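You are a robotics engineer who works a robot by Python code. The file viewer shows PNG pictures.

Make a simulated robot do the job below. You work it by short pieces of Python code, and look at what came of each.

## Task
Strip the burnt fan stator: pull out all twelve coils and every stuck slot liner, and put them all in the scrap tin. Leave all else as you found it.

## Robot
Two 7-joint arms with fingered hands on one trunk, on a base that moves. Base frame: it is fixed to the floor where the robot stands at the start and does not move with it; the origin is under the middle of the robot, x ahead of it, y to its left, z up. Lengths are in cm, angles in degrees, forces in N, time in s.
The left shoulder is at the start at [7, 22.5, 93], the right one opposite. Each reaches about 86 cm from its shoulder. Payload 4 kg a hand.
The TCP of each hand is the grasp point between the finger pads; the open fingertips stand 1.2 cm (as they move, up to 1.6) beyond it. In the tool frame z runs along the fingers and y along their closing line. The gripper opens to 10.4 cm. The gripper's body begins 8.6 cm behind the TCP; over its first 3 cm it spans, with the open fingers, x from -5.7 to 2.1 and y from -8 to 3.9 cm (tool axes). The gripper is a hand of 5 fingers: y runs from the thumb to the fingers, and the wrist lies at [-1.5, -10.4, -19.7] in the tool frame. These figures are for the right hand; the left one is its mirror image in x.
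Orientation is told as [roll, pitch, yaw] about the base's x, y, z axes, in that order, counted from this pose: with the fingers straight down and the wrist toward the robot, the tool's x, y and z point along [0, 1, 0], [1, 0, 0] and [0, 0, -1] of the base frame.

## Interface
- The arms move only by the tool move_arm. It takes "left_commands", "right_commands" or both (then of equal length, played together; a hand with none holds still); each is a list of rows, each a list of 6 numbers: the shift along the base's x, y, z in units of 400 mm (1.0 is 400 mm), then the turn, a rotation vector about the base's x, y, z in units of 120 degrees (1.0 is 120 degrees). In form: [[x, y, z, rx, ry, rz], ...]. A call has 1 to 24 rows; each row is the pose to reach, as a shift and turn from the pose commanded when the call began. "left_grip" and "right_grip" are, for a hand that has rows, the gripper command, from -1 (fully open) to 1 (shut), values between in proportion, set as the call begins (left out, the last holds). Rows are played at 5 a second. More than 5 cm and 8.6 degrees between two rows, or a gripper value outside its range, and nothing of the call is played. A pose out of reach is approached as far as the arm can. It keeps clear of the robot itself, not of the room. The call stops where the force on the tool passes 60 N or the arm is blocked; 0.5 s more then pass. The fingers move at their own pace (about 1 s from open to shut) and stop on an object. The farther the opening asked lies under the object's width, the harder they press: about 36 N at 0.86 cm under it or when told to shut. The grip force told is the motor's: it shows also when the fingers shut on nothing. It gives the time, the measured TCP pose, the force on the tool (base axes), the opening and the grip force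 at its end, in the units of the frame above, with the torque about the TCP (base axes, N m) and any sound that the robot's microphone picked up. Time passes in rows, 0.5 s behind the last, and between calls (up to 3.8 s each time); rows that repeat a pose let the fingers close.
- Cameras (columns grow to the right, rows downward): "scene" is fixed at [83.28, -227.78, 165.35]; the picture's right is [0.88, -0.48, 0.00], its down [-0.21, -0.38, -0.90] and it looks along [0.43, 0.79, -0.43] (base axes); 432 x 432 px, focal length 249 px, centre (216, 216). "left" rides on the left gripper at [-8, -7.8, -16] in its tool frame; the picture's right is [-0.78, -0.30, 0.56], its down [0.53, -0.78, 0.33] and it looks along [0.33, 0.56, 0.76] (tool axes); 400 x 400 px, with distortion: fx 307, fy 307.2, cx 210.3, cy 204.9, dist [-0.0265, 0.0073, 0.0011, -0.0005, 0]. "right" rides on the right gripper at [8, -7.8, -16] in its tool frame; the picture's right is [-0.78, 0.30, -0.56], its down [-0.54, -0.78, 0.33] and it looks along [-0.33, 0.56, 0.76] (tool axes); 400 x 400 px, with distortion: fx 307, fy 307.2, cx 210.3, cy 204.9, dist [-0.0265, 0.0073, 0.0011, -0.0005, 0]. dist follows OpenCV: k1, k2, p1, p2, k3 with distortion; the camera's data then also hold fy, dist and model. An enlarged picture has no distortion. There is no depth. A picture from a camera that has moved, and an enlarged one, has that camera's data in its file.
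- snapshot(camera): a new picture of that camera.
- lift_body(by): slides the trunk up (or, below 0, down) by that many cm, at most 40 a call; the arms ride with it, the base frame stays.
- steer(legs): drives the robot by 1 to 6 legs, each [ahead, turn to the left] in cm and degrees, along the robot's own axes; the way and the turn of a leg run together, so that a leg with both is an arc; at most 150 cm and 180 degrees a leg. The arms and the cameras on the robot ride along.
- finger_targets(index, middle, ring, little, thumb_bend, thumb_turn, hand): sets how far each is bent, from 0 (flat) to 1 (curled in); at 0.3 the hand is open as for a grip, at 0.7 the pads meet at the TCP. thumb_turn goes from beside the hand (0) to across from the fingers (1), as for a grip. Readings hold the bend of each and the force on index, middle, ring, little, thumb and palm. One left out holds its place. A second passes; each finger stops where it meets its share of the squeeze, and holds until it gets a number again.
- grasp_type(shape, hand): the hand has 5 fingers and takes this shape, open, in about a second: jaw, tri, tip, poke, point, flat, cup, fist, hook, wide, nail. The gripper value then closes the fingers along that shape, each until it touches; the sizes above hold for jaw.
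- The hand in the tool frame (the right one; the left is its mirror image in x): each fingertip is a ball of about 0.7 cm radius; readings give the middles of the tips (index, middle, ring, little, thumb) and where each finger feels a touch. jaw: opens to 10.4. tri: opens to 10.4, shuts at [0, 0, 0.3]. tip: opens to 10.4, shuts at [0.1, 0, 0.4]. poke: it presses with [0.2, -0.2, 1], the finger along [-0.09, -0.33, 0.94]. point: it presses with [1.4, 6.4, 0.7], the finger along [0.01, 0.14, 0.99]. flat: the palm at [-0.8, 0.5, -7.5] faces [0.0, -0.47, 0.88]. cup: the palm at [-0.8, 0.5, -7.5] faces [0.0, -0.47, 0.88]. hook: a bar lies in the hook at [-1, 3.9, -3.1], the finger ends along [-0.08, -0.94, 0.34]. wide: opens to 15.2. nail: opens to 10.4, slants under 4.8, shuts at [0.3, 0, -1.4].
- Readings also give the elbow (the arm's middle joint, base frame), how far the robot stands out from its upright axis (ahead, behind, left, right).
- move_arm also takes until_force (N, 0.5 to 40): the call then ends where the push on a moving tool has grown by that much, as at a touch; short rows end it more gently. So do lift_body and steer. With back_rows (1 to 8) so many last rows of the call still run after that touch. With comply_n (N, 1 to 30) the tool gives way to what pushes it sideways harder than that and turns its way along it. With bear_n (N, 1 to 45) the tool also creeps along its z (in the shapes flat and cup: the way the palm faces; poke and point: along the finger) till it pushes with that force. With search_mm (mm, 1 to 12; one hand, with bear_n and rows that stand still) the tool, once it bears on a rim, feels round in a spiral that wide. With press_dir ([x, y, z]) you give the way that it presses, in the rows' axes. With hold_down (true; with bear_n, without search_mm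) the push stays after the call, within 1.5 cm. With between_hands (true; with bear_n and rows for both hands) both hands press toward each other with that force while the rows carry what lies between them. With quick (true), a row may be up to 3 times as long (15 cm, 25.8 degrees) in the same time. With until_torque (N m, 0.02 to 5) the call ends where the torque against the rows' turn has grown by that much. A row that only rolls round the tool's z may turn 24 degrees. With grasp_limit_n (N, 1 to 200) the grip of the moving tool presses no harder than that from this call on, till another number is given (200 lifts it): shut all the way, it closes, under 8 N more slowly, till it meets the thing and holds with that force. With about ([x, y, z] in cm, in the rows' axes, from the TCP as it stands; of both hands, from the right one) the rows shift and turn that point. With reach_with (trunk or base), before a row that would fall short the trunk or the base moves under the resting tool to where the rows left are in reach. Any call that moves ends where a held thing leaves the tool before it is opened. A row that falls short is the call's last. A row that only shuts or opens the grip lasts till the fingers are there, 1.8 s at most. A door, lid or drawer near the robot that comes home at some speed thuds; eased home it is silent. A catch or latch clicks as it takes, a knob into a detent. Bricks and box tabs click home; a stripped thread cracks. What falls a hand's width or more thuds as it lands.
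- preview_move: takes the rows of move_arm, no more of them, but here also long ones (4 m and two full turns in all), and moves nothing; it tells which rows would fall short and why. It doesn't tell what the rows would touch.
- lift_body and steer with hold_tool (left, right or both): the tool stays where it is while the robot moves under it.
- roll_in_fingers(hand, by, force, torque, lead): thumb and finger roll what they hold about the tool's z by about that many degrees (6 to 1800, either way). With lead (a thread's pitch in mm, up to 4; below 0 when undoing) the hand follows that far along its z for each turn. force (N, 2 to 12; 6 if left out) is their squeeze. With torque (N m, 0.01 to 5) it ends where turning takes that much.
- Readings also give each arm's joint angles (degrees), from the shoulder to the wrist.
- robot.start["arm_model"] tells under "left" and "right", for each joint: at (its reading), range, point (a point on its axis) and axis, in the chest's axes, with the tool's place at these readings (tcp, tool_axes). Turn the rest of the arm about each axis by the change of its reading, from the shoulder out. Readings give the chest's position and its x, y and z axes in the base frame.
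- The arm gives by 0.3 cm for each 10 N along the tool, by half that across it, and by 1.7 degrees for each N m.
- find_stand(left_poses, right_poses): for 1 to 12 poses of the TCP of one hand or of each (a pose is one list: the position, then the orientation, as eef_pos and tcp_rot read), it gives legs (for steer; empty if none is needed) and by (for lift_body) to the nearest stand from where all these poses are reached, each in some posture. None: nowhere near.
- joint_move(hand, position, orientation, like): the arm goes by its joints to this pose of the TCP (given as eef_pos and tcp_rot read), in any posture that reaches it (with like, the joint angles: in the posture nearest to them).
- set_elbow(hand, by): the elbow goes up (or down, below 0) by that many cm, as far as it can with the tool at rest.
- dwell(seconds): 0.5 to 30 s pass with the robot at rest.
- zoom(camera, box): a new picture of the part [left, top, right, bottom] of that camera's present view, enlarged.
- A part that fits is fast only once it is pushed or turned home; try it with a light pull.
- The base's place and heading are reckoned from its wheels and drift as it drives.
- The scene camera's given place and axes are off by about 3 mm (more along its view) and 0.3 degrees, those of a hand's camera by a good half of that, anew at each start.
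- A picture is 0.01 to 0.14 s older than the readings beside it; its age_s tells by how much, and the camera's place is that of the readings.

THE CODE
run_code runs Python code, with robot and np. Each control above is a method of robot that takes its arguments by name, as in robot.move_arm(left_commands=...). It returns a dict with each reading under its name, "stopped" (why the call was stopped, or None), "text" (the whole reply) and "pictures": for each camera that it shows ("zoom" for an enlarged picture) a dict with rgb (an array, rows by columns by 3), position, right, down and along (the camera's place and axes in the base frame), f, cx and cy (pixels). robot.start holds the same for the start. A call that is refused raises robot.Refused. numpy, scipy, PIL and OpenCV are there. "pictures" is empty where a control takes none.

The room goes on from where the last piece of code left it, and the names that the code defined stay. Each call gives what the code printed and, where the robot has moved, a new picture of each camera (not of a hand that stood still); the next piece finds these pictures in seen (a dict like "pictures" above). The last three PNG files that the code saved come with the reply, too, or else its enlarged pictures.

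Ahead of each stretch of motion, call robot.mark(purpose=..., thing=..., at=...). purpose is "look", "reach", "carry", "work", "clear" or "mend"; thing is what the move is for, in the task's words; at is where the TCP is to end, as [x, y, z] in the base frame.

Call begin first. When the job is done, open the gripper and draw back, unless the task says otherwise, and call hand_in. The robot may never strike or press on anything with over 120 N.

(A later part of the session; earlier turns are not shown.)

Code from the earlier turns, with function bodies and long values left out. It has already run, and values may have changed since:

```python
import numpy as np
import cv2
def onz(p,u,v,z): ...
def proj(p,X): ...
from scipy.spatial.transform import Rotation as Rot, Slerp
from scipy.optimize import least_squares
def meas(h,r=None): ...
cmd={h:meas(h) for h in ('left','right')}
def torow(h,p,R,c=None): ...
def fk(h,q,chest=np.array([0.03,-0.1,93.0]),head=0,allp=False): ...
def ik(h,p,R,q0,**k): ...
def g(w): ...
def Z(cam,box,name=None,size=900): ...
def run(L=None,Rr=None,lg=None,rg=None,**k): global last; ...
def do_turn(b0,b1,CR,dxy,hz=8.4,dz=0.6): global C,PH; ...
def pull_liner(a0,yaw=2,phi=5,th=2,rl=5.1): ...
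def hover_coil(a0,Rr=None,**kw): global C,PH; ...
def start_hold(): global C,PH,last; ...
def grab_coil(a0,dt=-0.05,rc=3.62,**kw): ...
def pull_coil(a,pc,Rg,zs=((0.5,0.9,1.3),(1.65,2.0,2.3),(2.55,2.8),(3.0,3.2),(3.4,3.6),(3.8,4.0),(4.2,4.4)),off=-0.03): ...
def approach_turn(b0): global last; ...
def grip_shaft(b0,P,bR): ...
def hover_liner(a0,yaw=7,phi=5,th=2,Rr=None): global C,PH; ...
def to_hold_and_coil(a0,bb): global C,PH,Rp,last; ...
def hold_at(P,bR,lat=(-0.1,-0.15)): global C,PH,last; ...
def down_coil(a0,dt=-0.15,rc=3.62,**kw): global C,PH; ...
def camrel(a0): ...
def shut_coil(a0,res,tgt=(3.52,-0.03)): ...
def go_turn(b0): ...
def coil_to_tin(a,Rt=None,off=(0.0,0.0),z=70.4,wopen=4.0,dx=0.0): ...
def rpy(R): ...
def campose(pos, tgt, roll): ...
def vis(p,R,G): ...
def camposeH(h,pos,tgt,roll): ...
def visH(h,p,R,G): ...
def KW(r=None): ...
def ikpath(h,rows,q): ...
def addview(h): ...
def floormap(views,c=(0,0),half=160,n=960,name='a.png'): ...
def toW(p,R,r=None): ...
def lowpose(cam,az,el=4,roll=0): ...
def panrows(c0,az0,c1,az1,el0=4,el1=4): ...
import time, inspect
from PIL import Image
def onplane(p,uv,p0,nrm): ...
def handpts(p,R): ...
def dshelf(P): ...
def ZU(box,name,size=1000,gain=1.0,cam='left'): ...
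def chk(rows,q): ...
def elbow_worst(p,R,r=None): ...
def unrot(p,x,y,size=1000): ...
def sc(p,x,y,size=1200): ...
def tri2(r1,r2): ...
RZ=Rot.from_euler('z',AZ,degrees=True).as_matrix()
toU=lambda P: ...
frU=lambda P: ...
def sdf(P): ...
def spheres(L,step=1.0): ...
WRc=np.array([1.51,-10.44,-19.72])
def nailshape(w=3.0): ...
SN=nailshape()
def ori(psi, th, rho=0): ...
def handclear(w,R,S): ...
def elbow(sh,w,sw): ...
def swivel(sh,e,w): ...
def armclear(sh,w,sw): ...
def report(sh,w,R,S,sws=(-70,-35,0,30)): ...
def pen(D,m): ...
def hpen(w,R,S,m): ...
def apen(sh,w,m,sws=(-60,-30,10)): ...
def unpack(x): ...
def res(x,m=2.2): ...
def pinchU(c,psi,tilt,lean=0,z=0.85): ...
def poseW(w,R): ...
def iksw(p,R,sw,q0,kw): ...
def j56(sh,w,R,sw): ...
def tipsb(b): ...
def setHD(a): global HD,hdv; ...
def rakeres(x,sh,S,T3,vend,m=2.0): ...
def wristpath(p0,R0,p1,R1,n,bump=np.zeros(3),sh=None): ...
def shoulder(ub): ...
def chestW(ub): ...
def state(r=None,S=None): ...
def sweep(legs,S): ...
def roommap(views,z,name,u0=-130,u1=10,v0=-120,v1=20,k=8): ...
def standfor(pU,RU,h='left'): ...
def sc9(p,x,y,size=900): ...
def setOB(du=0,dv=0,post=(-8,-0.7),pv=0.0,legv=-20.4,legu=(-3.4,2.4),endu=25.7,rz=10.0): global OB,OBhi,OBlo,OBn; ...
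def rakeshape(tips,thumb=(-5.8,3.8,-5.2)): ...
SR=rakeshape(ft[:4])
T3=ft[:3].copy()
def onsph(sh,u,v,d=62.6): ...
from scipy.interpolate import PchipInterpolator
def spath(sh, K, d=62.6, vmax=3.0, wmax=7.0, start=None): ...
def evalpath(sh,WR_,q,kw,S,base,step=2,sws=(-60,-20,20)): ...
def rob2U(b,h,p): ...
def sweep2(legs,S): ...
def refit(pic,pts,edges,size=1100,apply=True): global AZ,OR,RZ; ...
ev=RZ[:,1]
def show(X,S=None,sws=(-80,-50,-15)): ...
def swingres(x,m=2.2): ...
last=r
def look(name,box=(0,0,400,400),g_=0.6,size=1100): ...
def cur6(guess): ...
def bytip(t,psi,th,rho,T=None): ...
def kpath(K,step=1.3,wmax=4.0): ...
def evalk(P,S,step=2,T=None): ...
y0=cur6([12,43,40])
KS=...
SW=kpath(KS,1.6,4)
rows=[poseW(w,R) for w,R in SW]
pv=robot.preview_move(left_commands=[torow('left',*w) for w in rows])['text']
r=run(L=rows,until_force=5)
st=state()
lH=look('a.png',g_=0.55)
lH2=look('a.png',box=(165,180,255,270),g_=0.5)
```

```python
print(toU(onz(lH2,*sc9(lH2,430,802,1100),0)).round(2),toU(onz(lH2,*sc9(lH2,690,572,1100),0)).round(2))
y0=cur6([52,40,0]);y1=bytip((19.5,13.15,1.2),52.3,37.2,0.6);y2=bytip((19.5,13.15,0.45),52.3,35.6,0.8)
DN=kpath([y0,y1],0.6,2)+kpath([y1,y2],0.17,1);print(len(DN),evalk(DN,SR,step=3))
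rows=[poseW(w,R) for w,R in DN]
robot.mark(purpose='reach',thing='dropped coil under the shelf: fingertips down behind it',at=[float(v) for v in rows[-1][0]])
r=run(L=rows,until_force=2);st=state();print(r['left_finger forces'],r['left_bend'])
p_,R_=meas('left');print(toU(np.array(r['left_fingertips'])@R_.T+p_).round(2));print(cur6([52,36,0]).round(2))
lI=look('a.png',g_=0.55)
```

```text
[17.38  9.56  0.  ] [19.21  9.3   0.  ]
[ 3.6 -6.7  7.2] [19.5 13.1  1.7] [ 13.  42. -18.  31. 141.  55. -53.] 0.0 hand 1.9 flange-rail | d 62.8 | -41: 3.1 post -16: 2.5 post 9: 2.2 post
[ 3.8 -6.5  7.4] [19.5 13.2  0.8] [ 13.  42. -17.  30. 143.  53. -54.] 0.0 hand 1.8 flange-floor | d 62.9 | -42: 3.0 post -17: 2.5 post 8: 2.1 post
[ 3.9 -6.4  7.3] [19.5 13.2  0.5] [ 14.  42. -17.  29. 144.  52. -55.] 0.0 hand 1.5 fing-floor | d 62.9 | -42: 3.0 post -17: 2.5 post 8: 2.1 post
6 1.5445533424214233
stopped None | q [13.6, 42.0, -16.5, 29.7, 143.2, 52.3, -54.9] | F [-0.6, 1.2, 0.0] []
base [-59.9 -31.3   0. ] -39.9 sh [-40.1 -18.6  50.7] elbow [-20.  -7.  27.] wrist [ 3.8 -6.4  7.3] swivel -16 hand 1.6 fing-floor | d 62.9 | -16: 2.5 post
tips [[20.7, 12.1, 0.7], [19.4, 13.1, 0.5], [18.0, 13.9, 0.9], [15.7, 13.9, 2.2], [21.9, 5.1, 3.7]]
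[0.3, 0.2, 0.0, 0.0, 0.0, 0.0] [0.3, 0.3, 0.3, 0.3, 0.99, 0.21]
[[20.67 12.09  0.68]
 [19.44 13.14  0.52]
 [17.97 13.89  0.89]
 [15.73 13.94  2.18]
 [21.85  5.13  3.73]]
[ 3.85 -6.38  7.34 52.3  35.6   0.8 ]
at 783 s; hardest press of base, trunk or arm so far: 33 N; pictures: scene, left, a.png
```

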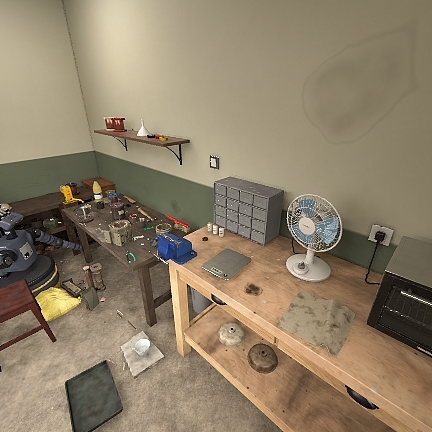

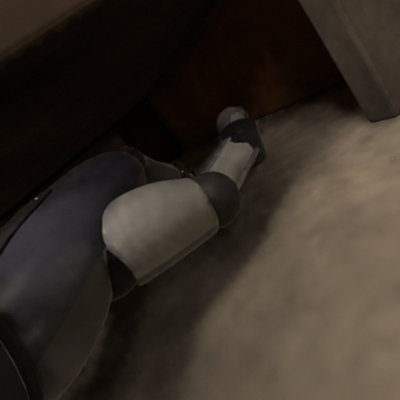

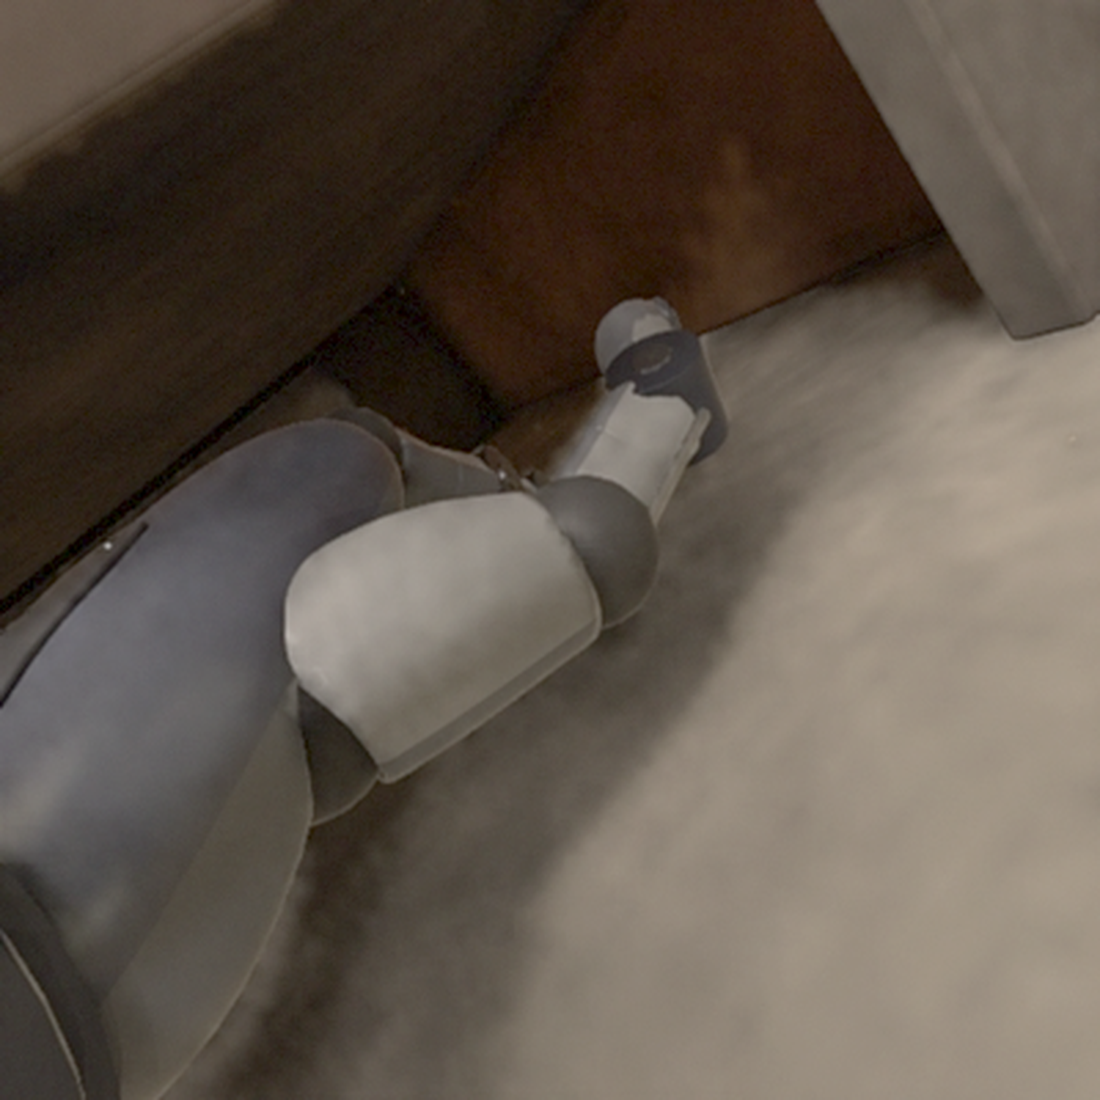

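```python
y0=cur6([52,36,0]);ZT_=0.62
K1=[y0,bytip((19.1,10.8,ZT_),54.5,35.6,1.2),bytip((18.6,8.0,ZT_),57.8,34.6,1.2),bytip((18.2,5.7,ZT_),57.3,29.6,1.2)]
RK=kpath(K1,0.7,2);print(len(RK),evalk(RK,SR,step=2));print([round(float((R@(T3[1]-WRc)+w)[2]),2) for w,R in RK])
rows=[poseW(w,R) for w,R in RK]
robot.mark(purpose='work',thing='dropped coil: rake it out from under the shelf',at=[float(v) for v in rows[-1][0]])
r=run(L=rows,until_force=6);st=state();print(r['left_finger forces'],r['left_bend'])
p_,R_=meas('left');print(toU(np.array(r['left_fingertips'])@R_.T+p_).round(2))
lJ=look('a.png',g_=0.55)
print('old place in picture',(proj(lJ,frU([[17.3,9.5,0],[19.3,9.2,0],[20,10.5,.9]]))*2.75).round())
```

```text
[ 3.9 -7.2  7.4] [19.4 12.5  0.5] [ 14.  42. -16.  30. 144.  53. -55.] 0.0 hand 1.6 fing-floor | d 62.8 | -44: 3.6 post -19: 3.0 post 6: 2.6 post
[ 4.1 -8.8  7.5] [19.2 11.2  0.6] [ 14.  41. -16.  32. 144.  56. -57.] 0.0 hand 1.7 fing-floor | d 62.6 | -46: 5.0 post -21: 4.0 post 4: 3.4 post
[  4.4 -10.4   7.6] [18.9 10.   0.7] [ 15.  40. -15.  33. 145.  59. -58.] 0.0 hand 1.8 fing-floor | d 62.5 | -49: 5.9 leg -24: 5.1 shelfin 1: 4.1 shelfin
[  4.8 -12.1   7.8] [18.7  8.7  0.6] [ 17.  38. -15.  33. 145.  62. -59.] 0.0 hand 1.7 fing-floor | d 62.5 | -51: 4.5 leg -26: 4.9 leg -1: 4.9 shelfin
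[  4.9 -13.3   8.2] [18.6  7.4  0.6] [ 16.  38. -14.  36. 146.  64. -61.] 0.0 hand 1.7 fing-floor | d 62.1 | -53: 3.5 leg -28: 3.8 leg -3: 3.9 leg
[  4.9 -14.1   9.4] [18.3  6.2  0.6] [ 14.  39. -13.  42. 150.  65. -65.] 0.0 hand 1.8 fing-floor | d 61.2 | -54: 2.8 leg -29: 3.1 leg -4: 3.1 leg
[  4.8 -14.4  10.1] [18.2  5.7  0.6] [ 13.  39. -12.  45. 152.  66. -67.] 0.0 hand 1.8 fing-floor | d 60.7 | -54: 2.6 leg -29: 2.9 leg -4: 2.9 leg
12 1.57556824138328
[0.48, 0.52, 0.58, 0.64, 0.66, 0.65, 0.63, 0.62, 0.62, 0.61, 0.61, 0.62]
stopped None | q [12.4, 34.6, -0.3, 44.6, 142.9, 63.9, -71.3] | F [-1.4, -0.9, 1.1] []
base [-59.9 -31.3   0. ] -39.9 sh [-40.  -18.7  50.7] elbow [-22.1  -9.2  24.6] wrist [  4.9 -14.4  10.2] swivel -42 hand 1.9 fing-floor | d 60.7 | -42: 2.8 leg
tips [[20.0, 5.0, 1.3], [18.3, 5.7, 0.7], [16.8, 6.4, 1.1], [14.6, 6.3, 2.5], [21.6, -1.7, 4.5]]
[0.1, 0.2, 0.1, 0.0, 0.0, 0.0] [0.26, 0.3, 0.3, 0.3, 0.95, 0.17]
[[19.96  4.98  1.33]
 [18.28  5.71  0.7 ]
 [16.76  6.36  1.08]
 [14.6   6.34  2.5 ]
 [21.59 -1.71  4.49]]
old place in picture [[457. 573.]
 [503. 530.]
 [487. 492.]]
at 786 s; hardest press of base, trunk or arm so far: 33 N; pictures: scene, left, a.png
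```

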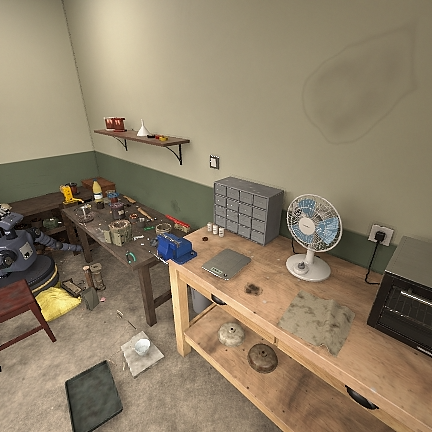

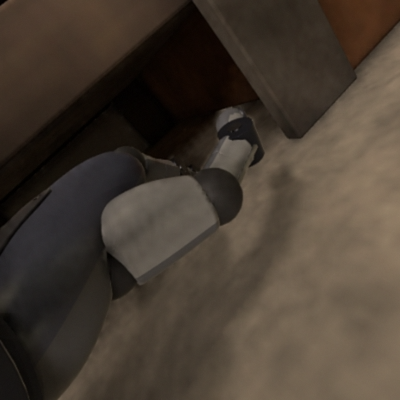

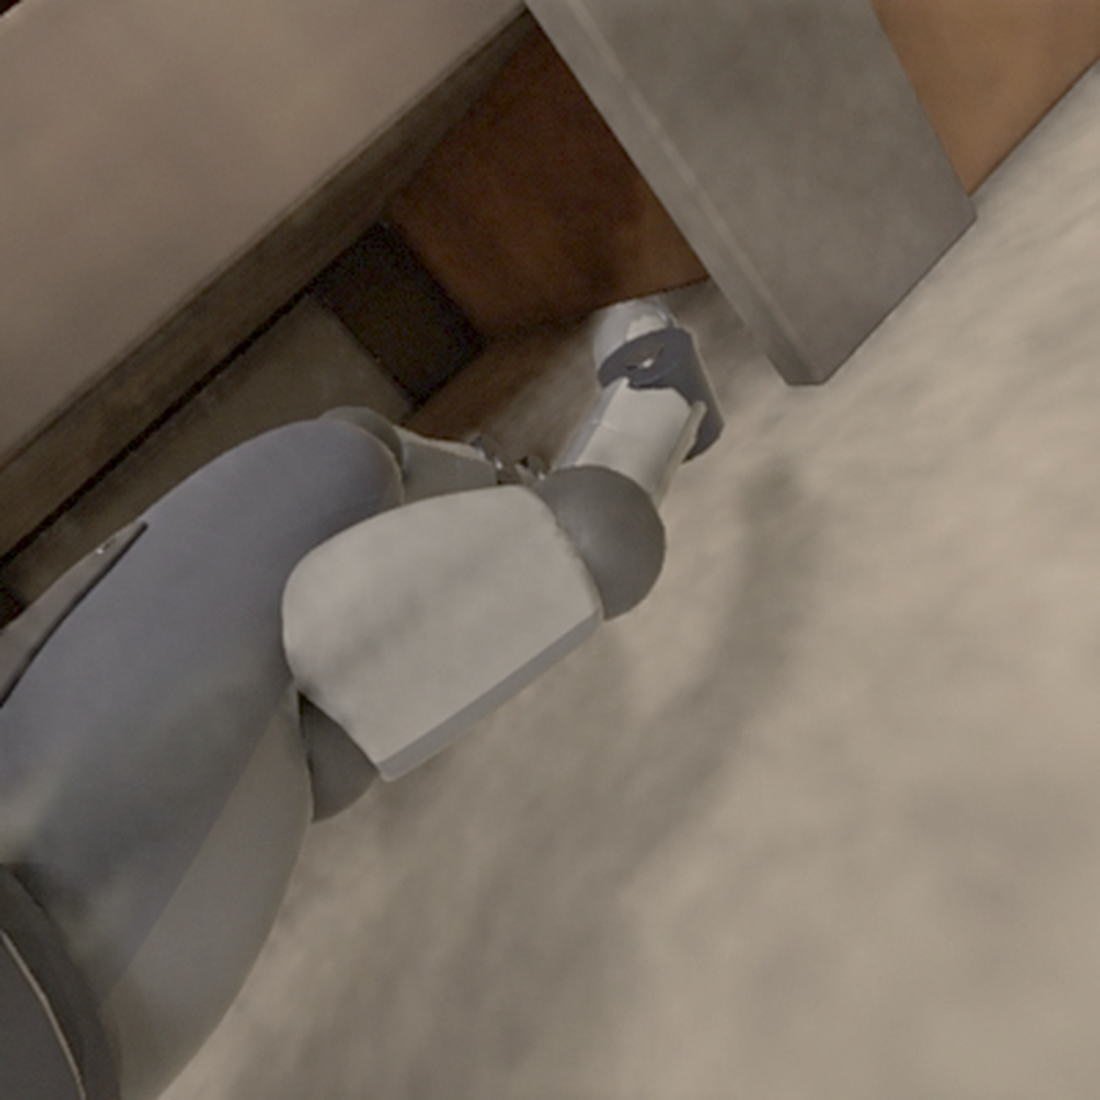

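```python
print('\n'.join(l for l in last['text'].split('\n') if l.startswith('left')))
lJ2=look('a.png',box=(150,140,250,240),g_=0.5)
print('tips in zoom',(proj(lJ2,np.array(last['left_fingertips'])@R_.T+p_)*2.75).round().tolist())
pB=Z('scene',[80,225,115,260],'b.png',1000)
```

```text
left_eef_pos: [78.72, 66.35, -1.8]
left_tcp_rot: [-1.3, -29.6, 76.1]
left_wrist_force: [-1.4, -0.9, 1.1]
left_ft_torque: [-0.03, 0.01, -0.03]
left_grip_width: 6.15
left_grip_force: 0.3
left_shape: fingers
left_bend: [0.26, 0.3, 0.3, 0.3, 0.95, 0.17]
left_finger forces: [0.1, 0.2, 0.1, 0.0, 0.0, 0.0]
left_fingertips: [[-0.72, 6.43, 0.07], [1.1, 5.89, 0.45], [2.72, 5.87, -0.04], [4.51, 5.57, -1.88], [-5.73, 3.78, -4.96]]
left_joint angles: [12.4, 34.6, -0.3, 44.6, 142.9, 63.9, -71.3]
left_elbow: [45.02, 45.39, 24.58]
left joints allow a turn about the tool's z of: [60.0, -30.0]
tips in zoom [[501.0, 439.0], [353.0, 667.0], [135.0, 771.0], [-239.0, 861.0], [835.0, -180.0]]
at 786 s; hardest press of base, trunk or arm so far: 33 N; pictures: a.png, b.png
```

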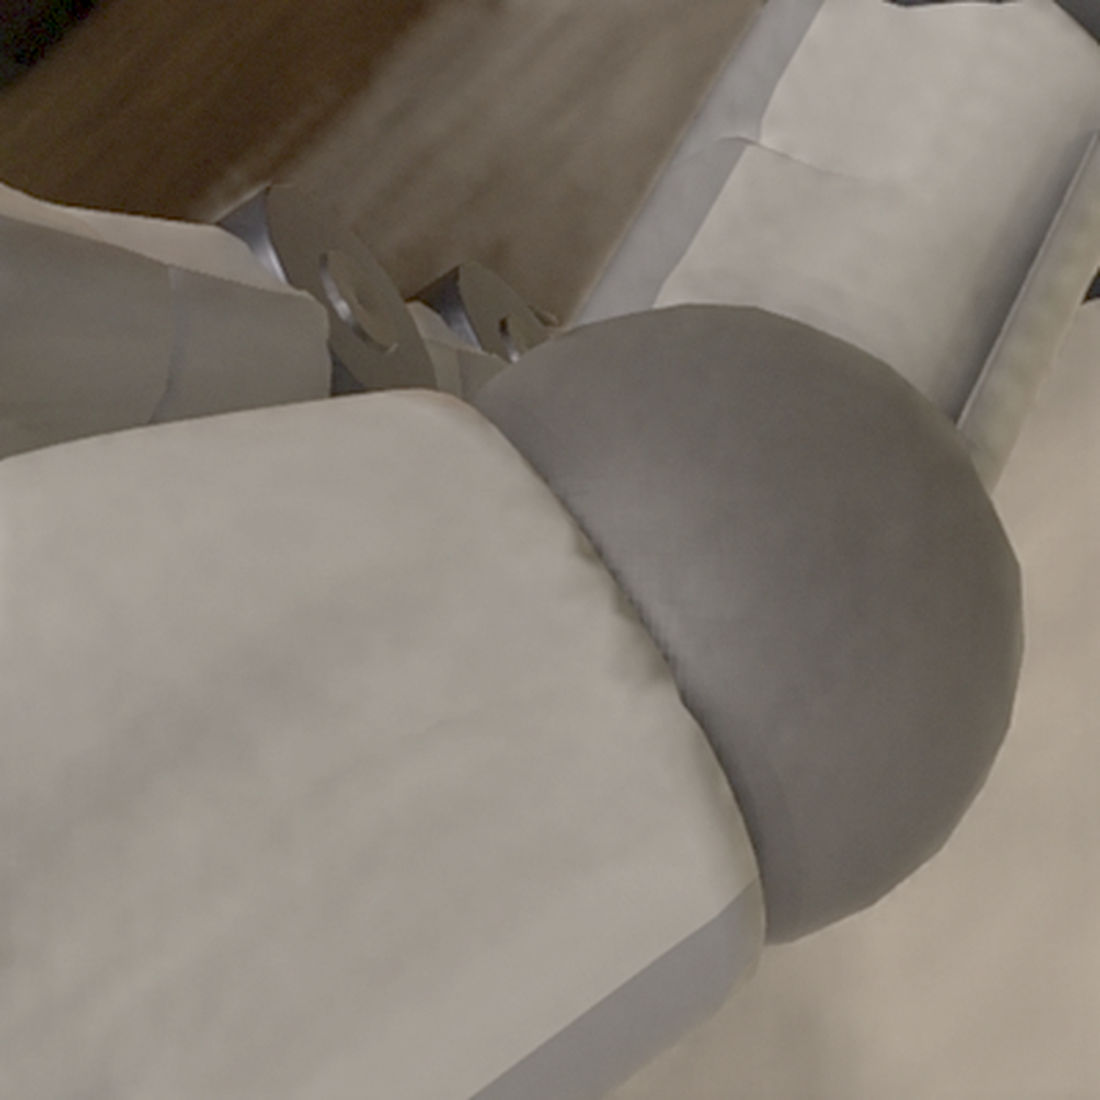

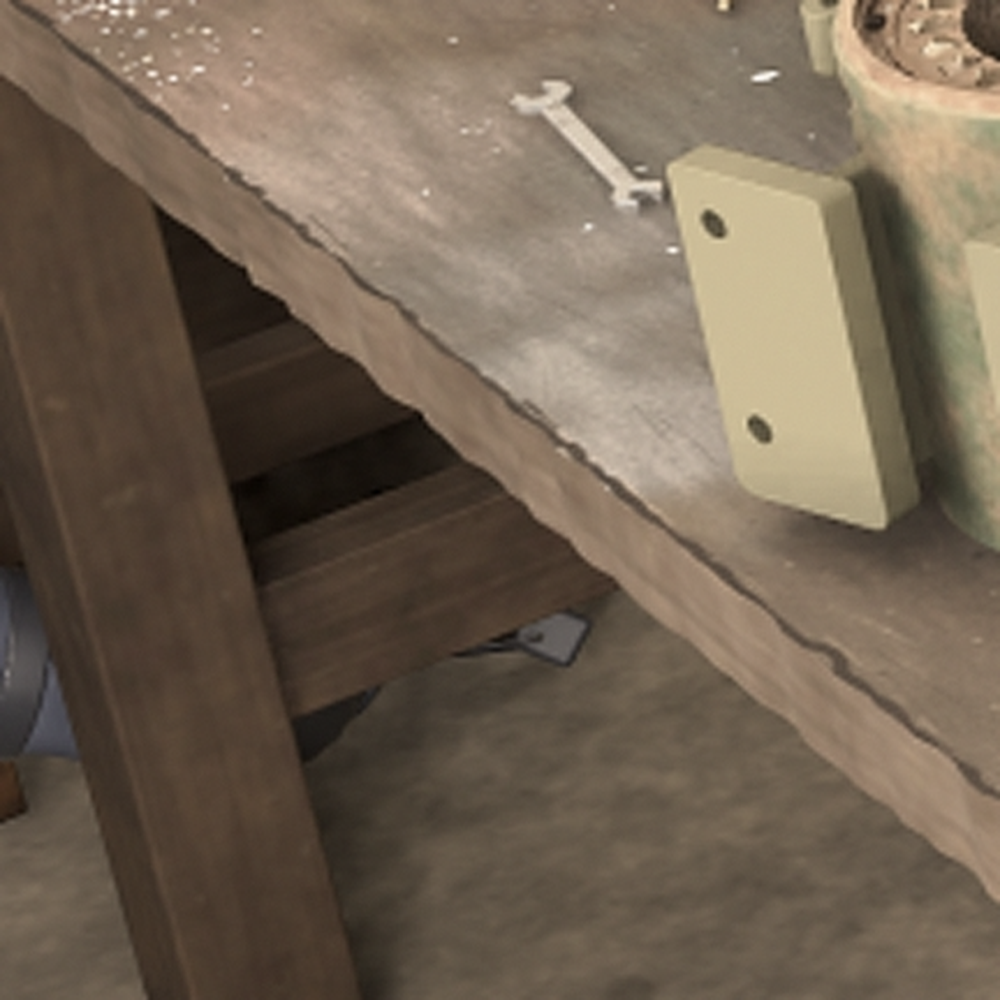

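```python
shL=st[0];y0=cur6([57,30,1]);print(y0.round(1))
def swfor(w,R,j5=152):
    sws=np.arange(-35,-96,-5);J=np.array([j56(shL,w,R,s)[0] for s in sws]);return float(np.interp(-j5,-J,sws)) if J[0]>j5 else -35.
def rake2(x,vend,m=2.0):
    X=np.vstack([y0,x.reshape(-1,6)]);r=[];n=len(X)-1
    Xs=np.vstack([np.array([(X[i]+X[i+1])/2,X[i+1]]) for i in range(n)])
    for y in Xs:
        w=y[:3];R=ori(*y[3:]);sw=swfor(w,R);r+=[hpen(w,R,SR,m)[:-1]**1.5,0.7*apen(shL,w,m,(sw-15,sw+10))**1.5,[0.04*max(-sw-65,0)]]
        T=(T3-WRc)@R.T+w;r.append(6*(T[:,2]-[0.8,0.62,1.0])*[0.7,2,0.3])
    T=np.array([ori(*y[3:])@(T3[1]-WRc)+y[:3] for y in X])
    for k in range(1,n+1):
        d=T[k,:2]-T[k-1,:2];a=np.radians((X[k,3]+X[k-1,3])/2);r.append([4*(d[1]+(T[0,1]-vend)/n),2*max(abs(-d[0]*np.sin(a)+d[1]*np.cos(a))-0.25*np.linalg.norm(d),0)])
    sc_=np.array([1,1,1,.3,.3,.3]);r.append(0.03*(np.diff(X,axis=0)*sc_).ravel());r.append(0.12*(np.diff(X,2,axis=0)*sc_).ravel())
    return np.concatenate([np.ravel(v) for v in r])
x0=np.ravel([bytip((18.2-0.4*k,5.7-1.9*k,0.62),57+1.5*k,29.6-8.5*k,2) for k in range(1,5)])
s_=least_squares(rake2,x0,args=(-1.8,),max_nfev=25);X2=s_.x.reshape(-1,6)
for y in X2:
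    R=ori(*y[3:]);sw=round(swfor(y[:3],R));print(y.round(1),((T3-WRc)@R.T+y[:3]).round(1).tolist(),report(shL,y[:3],R,SR,(sw-15,sw,sw+15)))
for c in [(15.5,-3.3),(16,-1),(16,1.5)]:
    print(c)
    for psi in (50,65,80,100):
        b=[]
        for tilt in (0,-10,-20,-28):
            w,R=pinchU(c,psi,tilt);sw=swfor(w,R);b.append((tilt,float(handclear(w,R,SN)[:,:-1].min().round(1)),round(sw),float(armclear(shL,w,sw).min().round(1)),round(float(np.linalg.norm(w-shL)))))
        print('  ',psi,b)
```

```text
[  4.8 -14.4  10.1  57.3  29.6   1.2]
[  5.7 -15.4  13.3  59.6  21.9   2.1] [[19.0, 3.0, 0.9], [17.6, 3.9, 0.6], [16.1, 4.5, 1.0]] hand 1.7 palm-rail | d 59.2 | -59: 1.7 leg -44: 2.0 leg -29: 2.3 leg
[  6.  -15.2  16.5  58.9  13.1   4.1] [[18.4, 1.3, 0.9], [17.0, 2.1, 0.6], [15.5, 2.7, 1.0]] hand 1.5 palm-rail | d 57.4 | -76: 1.5 leg -61: 2.0 leg -46: 2.4 leg
[  5.4 -14.1  19.3  54.3   5.    3.1] [[17.7, -0.7, 0.9], [16.4, 0.2, 0.6], [15.0, 1.1, 1.1]] hand 1.5 palm-rail | d 55.5 | -94: 1.2 leg -79: 2.3 leg -64: 3.0 leg
[  3.9 -12.5  21.8  48.1  -3.8   1. ] [[15.5, -2.7, 0.8], [14.2, -1.6, 0.6], [13.0, -0.6, 1.1]] hand 1.6 palm-rail | d 53.0 | -110: 1.3 leg -95: 2.5 leg -80: 3.6 leg
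(15.5, -3.3)
   50 [(0, 0.5, -91, 4.0, 58), (-10, 0.8, -95, 5.4, 56), (-20, 1.2, -95, 3.5, 56), (-28, 1.0, -95, 1.5, 55)]
   65 [(0, 0.9, -82, 3.4, 59), (-10, 1.4, -87, 4.0, 57), (-20, 1.7, -95, 4.9, 56), (-28, 1.7, -95, 5.3, 55)]
   80 [(0, 1.4, -79, 2.3, 61), (-10, 1.8, -79, 3.1, 59), (-20, 1.8, -78, 3.8, 57), (-28, 2.0, -76, 4.4, 56)]
   100 [(0, 1.8, -78, 0.3, 64), (-10, 1.9, -77, 1.5, 62), (-20, 2.2, -73, 1.7, 60), (-28, 2.5, -67, 1.7, 59)]
(16, -1)
   50 [(0, -0.7, -92, 5.4, 58), (-10, -0.5, -95, 3.7, 57), (-20, -0.4, -95, 1.5, 57), (-28, -1.3, -95, -0.3, 56)]
   65 [(0, -0.2, -82, 4.8, 60), (-10, 0.3, -89, 5.6, 58), (-20, 0.5, -95, 4.6, 57), (-28, 0.6, -95, 3.3, 56)]
   80 [(0, 0.3, -78, 3.9, 62), (-10, 0.6, -80, 4.7, 60), (-20, 0.8, -80, 5.3, 58), (-28, 1.0, -78, 6.1, 57)]
   100 [(0, 0.6, -78, 1.7, 65), (-10, 0.7, -77, 3.0, 62), (-20, 1.0, -73, 3.5, 60), (-28, 1.4, -67, 3.6, 59)]
(16, 1.5)
   50 [(0, -1.7, -94, 3.7, 59), (-10, -1.7, -95, 1.6, 58), (-20, -2.9, -95, -0.8, 57), (-28, -3.6, -95, -2.1, 57)]
   65 [(0, -1.2, -83, 5.2, 60), (-10, -0.9, -91, 3.9, 59), (-20, -0.9, -95, 2.3, 57), (-28, -1.5, -95, 1.2, 57)]
   80 [(0, -0.8, -78, 5.3, 62), (-10, -0.5, -80, 5.4, 60), (-20, -0.3, -81, 4.7, 58), (-28, 0.0, -80, 4.0, 57)]
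   100 [(0, -0.5, -77, 3.3, 65), (-10, -0.3, -76, 4.5, 63), (-20, 0.0, -73, 5.2, 61), (-28, 0.5, -68, 5.6, 60)]
at 786 s; hardest press of base, trunk or arm so far: 33 N; pictures: none, as the robot has not moved
```

```python
K2=[y0,X2[0],X2[1],bytip((16.6,0.3,0.62),56.5,5.5,2.5),bytip((15.9,-1.0,0.62),55,0,1.5)]
RK=kpath(K2,0.7,2.2);RK=[(w+[0,0,0.62-(R@(T3[1]-WRc)+w)[2]],R) for w,R in RK];print(len(RK),evalk(RK,SR,step=2))
rows=[poseW(w,R) for w,R in RK];pv=robot.preview_move(left_commands=[torow('left',*w) for w in rows])['text'];print(pv)
```

```text
[  5.1 -14.8  10.9] [18.   5.2  0.6] [ 12.  35.   1.  47. 145.  65. -74.] 0.0 hand 1.9 fing-floor | d 60.3 | -68: 2.0 leg -43: 2.5 leg -18: 2.6 leg
[  5.5 -15.3  12.5] [17.7  4.3  0.6] [ 11.  34.   3.  51. 149.  67. -78.] 0.0 hand 1.8 palm-rail | d 59.6 | -70: 1.5 leg -45: 2.1 leg -20: 2.3 leg
[  5.8 -15.4  14.1] [17.5  3.4  0.6] [ 10.  34.   6.  55. 154.  69. -81.] 0.0 hand 1.6 palm-rail | d 58.7 | -72: 1.4 leg -47: 2.0 leg -22: 2.0 shelfin
[  5.9 -15.3  15.6] [17.2  2.6  0.6] [  9.  35.   8.  58. 158.  70. -84.] 0.0 hand 1.5 palm-rail | d 57.9 | -73: 1.5 leg -48: 2.2 leg -23: 1.2 shelfin
[  6.  -15.1  17.2] [16.9  1.6  0.6] [  8.  35.  10.  61. 163.  71. -89.] 0.0 hand 1.5 palm-rail | d 57.1 | -74: 1.7 leg -49: 2.4 leg -24: 0.5 shelfin
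[  6.1 -14.8  18.4] [16.8  0.8  0.6] [  9.  32.  17.  64. 163.  71. -97.] 0.0 hand 1.5 cam-side | d 56.5 | -81: 1.6 leg -56: 2.6 leg -31: 0.8 shelfin
[  6.1 -14.5  19.6] [16.4 -0.1  0.6] [  10.   29.   23.   66.  163.   72. -105.] 0.0 hand 1.4 cam-side | d 55.9 | -89: 1.3 leg -64: 2.7 leg -39: 1.5 shelfin
[  6.1 -14.1  20.8] [15.9 -1.   0.6] [  11.   25.   29.   68.  163.   73. -114.] 0.0 hand 1.4 cam-side | d 55.2 | -96: 0.8 leg -71: 2.8 leg -46: 2.4 shelfin
15 1.3931055652590265
every row is in reach
left fingertips at the last pose, as now bent (base frame): [[80.6, 64.6, 1.1], [78.7, 64.7, 0.7], [77.2, 65.2, 1.1], [75.4, 65.3, 3.0], [84.7, 60.7, 6.2]]
at 786 s; hardest press of base, trunk or arm so far: 33 N; pictures: scene
```

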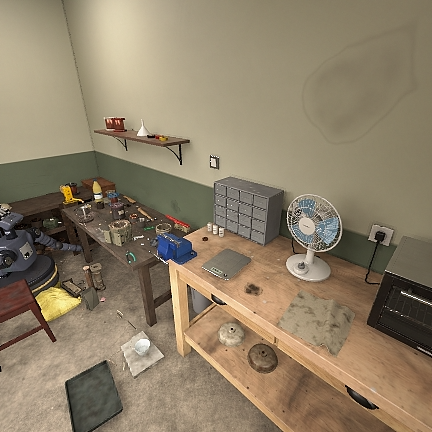

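```python
robot.mark(purpose='work',thing='dropped coil: rake it out from under the shelf',at=[float(v) for v in rows[-1][0]])
r=run(L=rows,until_force=6);st=state();print(r['left_finger forces'],r['left_bend'],r['chest position'])
p_,R_=meas('left');print(toU(np.array(r['left_fingertips'])@R_.T+p_).round(2))
lK=look('a.png',g_=0.55)
print('old place in picture',(proj(lK,frU([[17.3,9.5,0],[19.3,9.2,0],[20,10.5,.9]]))*2.75).round(),'raked',(proj(lK,frU([[15,-2.5,0.5]]))*2.75).round())
```

```text
stopped None | q [16.3, 18.6, 39.8, 68.2, 152.9, 70.5, -122.1] | F [0.7, 0.8, -0.4] []
base [-59.9 -31.3   0. ] -39.9 sh [-40.1 -18.6  50.7] elbow [-24.7 -16.1  21.7] wrist [  6.3 -14.3  20.8] swivel -86 hand 1.2 cam-side | d 55.4 | -86: 1.6 leg
tips [[17.4, -2.0, 0.9], [16.0, -1.1, 0.7], [14.6, -0.2, 1.2], [12.9, 0.6, 3.0], [20.5, -6.6, 6.3]]
[0.0, 0.1, 0.0, 0.0, 0.1, 0.0] [0.3, 0.3, 0.3, 0.3, 0.98, 0.2] [15.8, 12.7, 50.71]
[[17.37 -2.01  0.93]
 [15.96 -1.05  0.69]
 [14.59 -0.17  1.16]
 [12.92  0.58  2.98]
 [20.49 -6.61  6.34]]
old place in picture [[357. 431.]
 [388. 386.]
 [361. 349.]] raked [[528. 606.]]
at 790 s; hardest press of base, trunk or arm so far: 33 N; pictures: scene, left, a.png
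```

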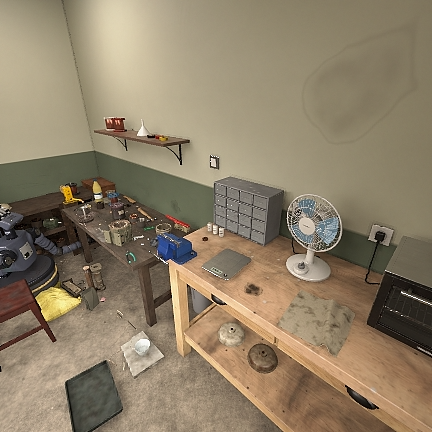

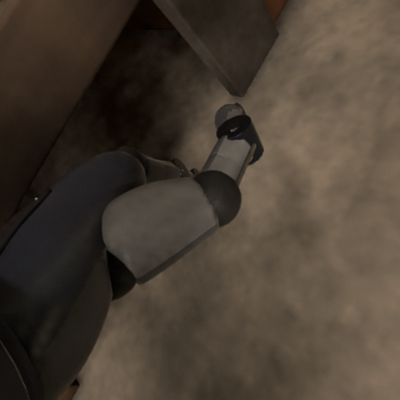

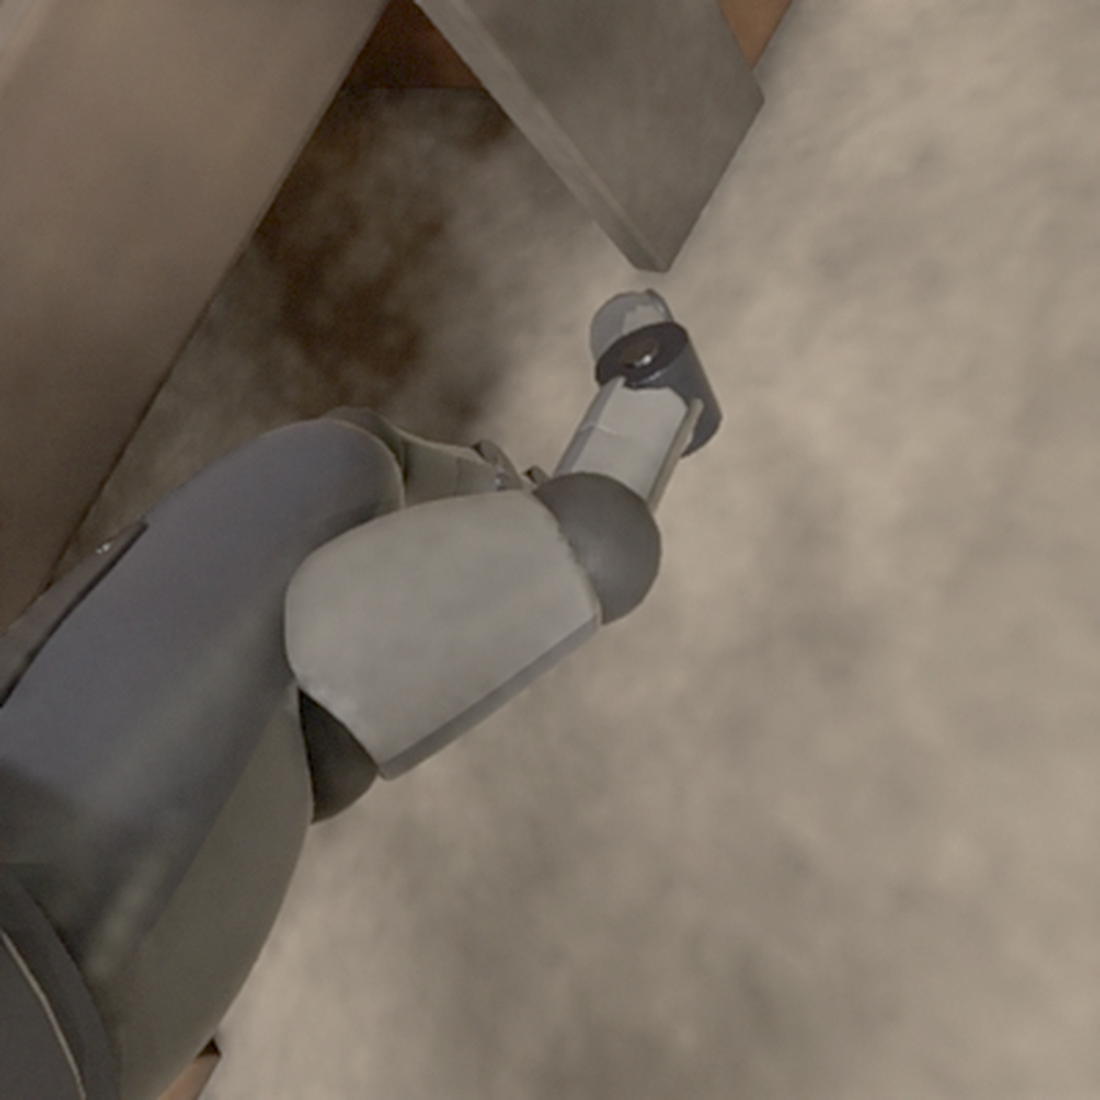

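```python
robot.mark(purpose='reach',thing='dropped coil: thumb round for the grip',at=[float(v) for v in last['left_eef_pos']])
r=robot.grasp_type(shape='jaw',hand='left');last=r;st=state(S=nailshape(9));print(r['left_finger forces'],r['left_bend'],r['left_fingertips'])
lL=look('a.png',g_=0.55)
```

```text
stopped None | q [16.3, 18.7, 39.8, 68.2, 152.9, 70.5, -122.0] | F [-0.3, 0.7, -0.6] []
base [-59.9 -31.3   0. ] -39.9 sh [-40.  -18.7  50.7] elbow [-24.7 -16.1  21.7] wrist [  6.3 -14.3  20.8] swivel -86 hand 1.2 cam-side | d 55.4 | -86: 1.6 leg
tips [[17.4, -2.0, 0.9], [16.0, -1.1, 0.7], [14.6, -0.2, 1.2], [12.9, 0.6, 3.0], [11.3, -11.5, 0.8]]
[0.1, 0.0, 0.1, 0.0, 0.1, 0.0] [0.3, 0.3, 0.3, 0.3, 0.32, 0.89] [[-0.61, 5.88, 0.23], [1.1, 5.89, 0.45], [2.72, 5.87, -0.04], [4.51, 5.57, -1.88], [-0.82, -5.36, 0.32]]
at 791 s; hardest press of base, trunk or arm so far: 33 N; pictures: scene, left, a.png
```

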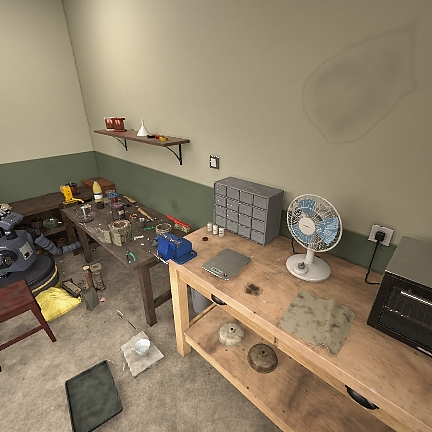

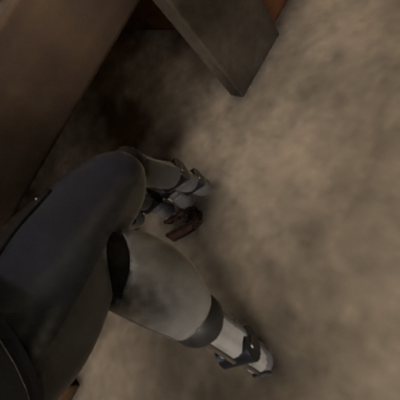

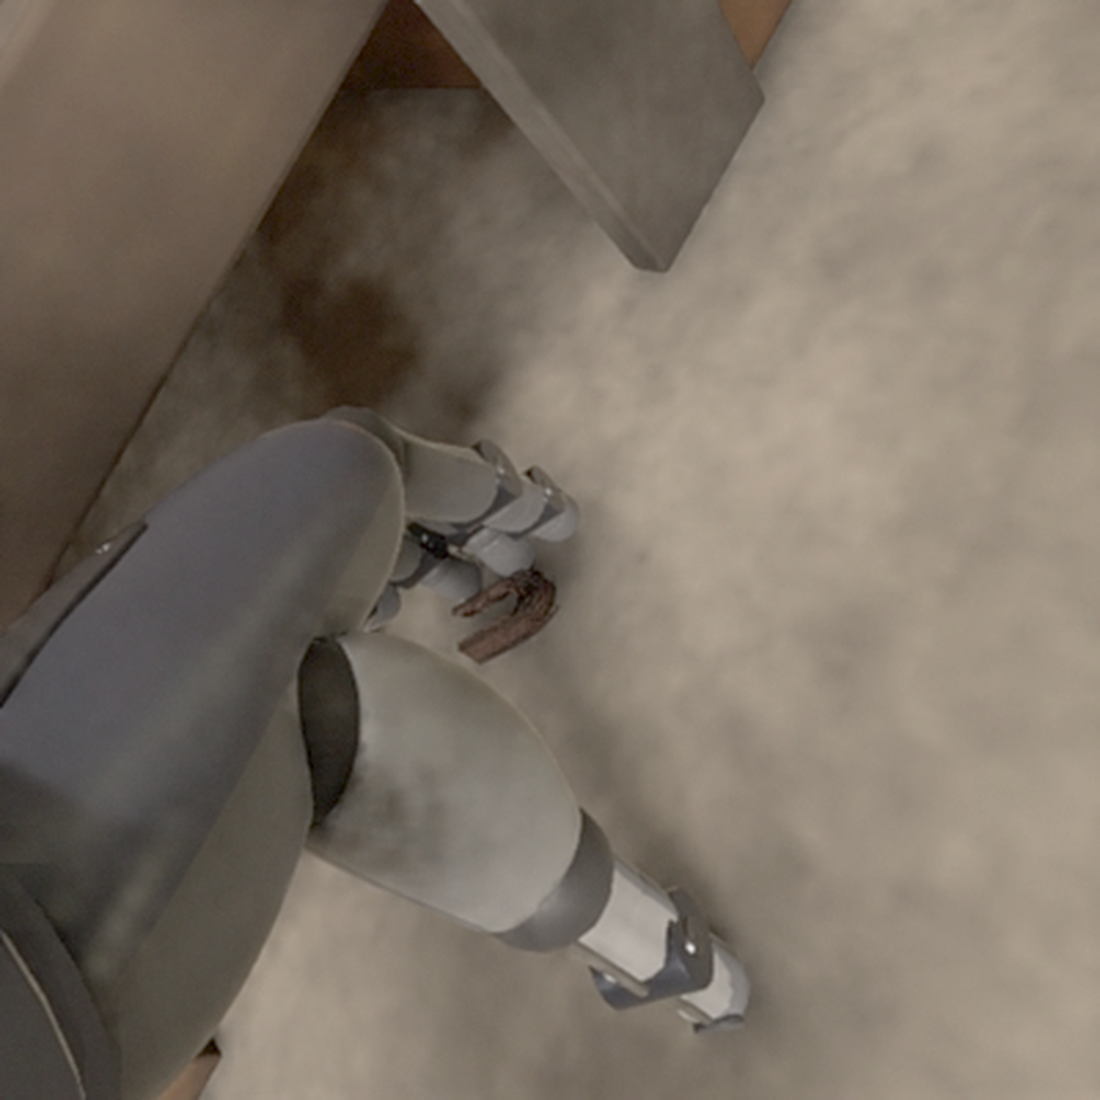

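```python
lM=look('a.png',box=(145,185,225,265),g_=0.5)
def topview(pic,c,name,half=4,z=0.9,n=800,g_=0.5):
    t=np.linspace(-half,half,n);U,V=np.meshgrid(c[0]+t,c[1]-t);uv=proj(pic,frU(np.stack([U.ravel(),V.ravel(),0*U.ravel()+z],1))).astype(np.float32)
    im=cv2.remap((255*(pic['rgb']/255.)**g_).astype(np.uint8),uv[:,0].reshape(n,n),uv[:,1].reshape(n,n),cv2.INTER_CUBIC)
    for k in range(int(np.ceil(c[0]-half)),int(c[0]+half)+1):
        x=int((k-c[0]+half)*n/2/half);cv2.line(im,(x,0),(x,n),(0,170,0),1);cv2.putText(im,'u%d'%k,(x+2,14),0,.5,(255,255,0),1)
    for k in range(int(np.ceil(c[1]-half)),int(np.floor(c[1]+half))+1):
        y=int((c[1]+half-k)*n/2/half);cv2.line(im,(0,y),(n,y),(0,170,0),1);cv2.putText(im,'v%d'%k,(2,y-3),0,.5,(255,255,0),1)
    Image.fromarray(im).save(name)
topview(lM,(14.5,-2.5),'b.png')
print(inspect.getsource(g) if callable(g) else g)
```

```text
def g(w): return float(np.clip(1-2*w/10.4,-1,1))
at 791 s; hardest press of base, trunk or arm so far: 33 N; pictures: a.png, b.png
```

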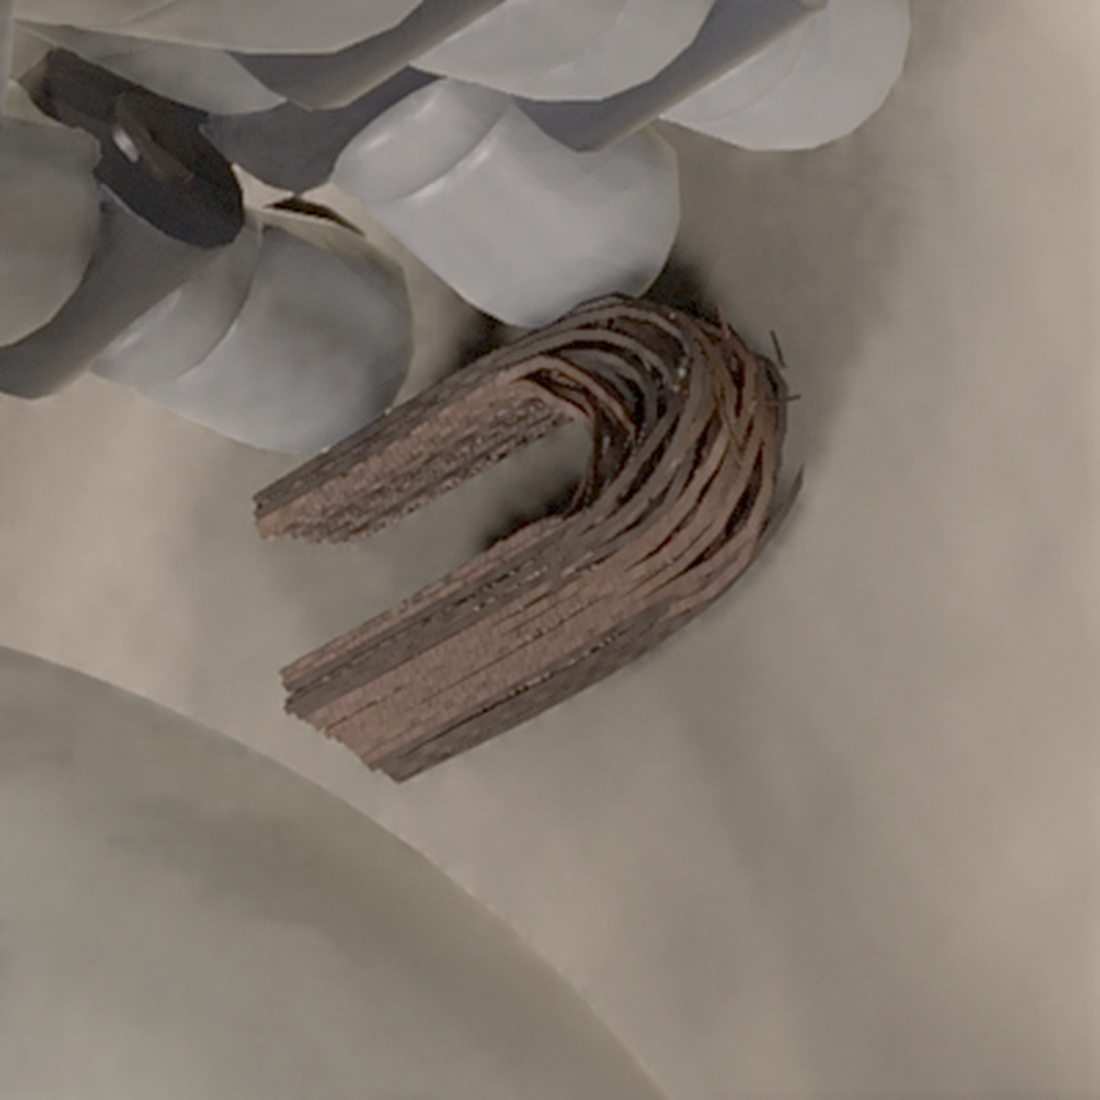

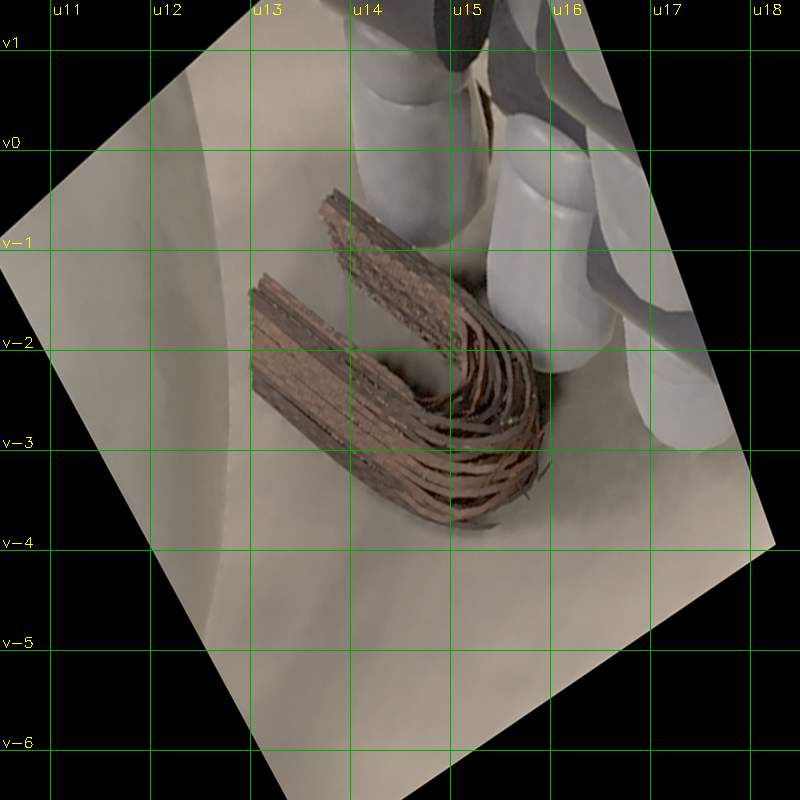

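```python
p0_,R0_=cmd['left']
rows=[(p0_+[0,0,z_],R0_) for z_ in (0.1,0.22,0.28,0.28,0.28,0.28,0.28,0.28)]
robot.mark(purpose='work',thing='dropped coil: draw it into the open',at=[float(v) for v in rows[-1][0]])
r=run(L=rows,lg=g(3.0),grasp_limit_n=7);st=state(S=nailshape(3));print(r['left_grip_width'],r['left_finger forces'],r['left_bend'],r['left_fingertips'])
lN=look('a.png',box=(150,190,270,310),g_=0.5);topview(lN,(12.5,-5),'b.png')
```

```text
stopped None | q [19.0, 15.8, 44.8, 68.6, 148.6, 68.9, -125.9] | F [0.2, 0.9, 0.2] []
base [-59.9 -31.3   0. ] -39.9 sh [-40.  -18.7  50.7] elbow [-24.6 -18.2  21.5] wrist [  6.3 -14.4  21.1] swivel -93 hand 1.2 cam-side | d 55.2 | -93: 0.9 leg
tips [[15.3, -5.2, 1.0], [13.8, -4.1, 1.0], [12.6, -3.3, 1.4], [11.3, -2.2, 2.6], [12.3, -8.5, 1.1]]
2.93 [0.1, 0.0, 0.1, 0.0, 0.0, 0.0] [0.59, 0.59, 0.58, 0.58, 0.59, 1.0] [[-0.62, 2.11, 0.44], [1.2, 2.18, 0.38], [2.67, 2.26, 0.04], [4.34, 2.44, -1.19], [0.0, -2.27, 0.35]]
at 793 s; hardest press of base, trunk or arm so far: 33 N; pictures: scene, left, a.png, b.png
```

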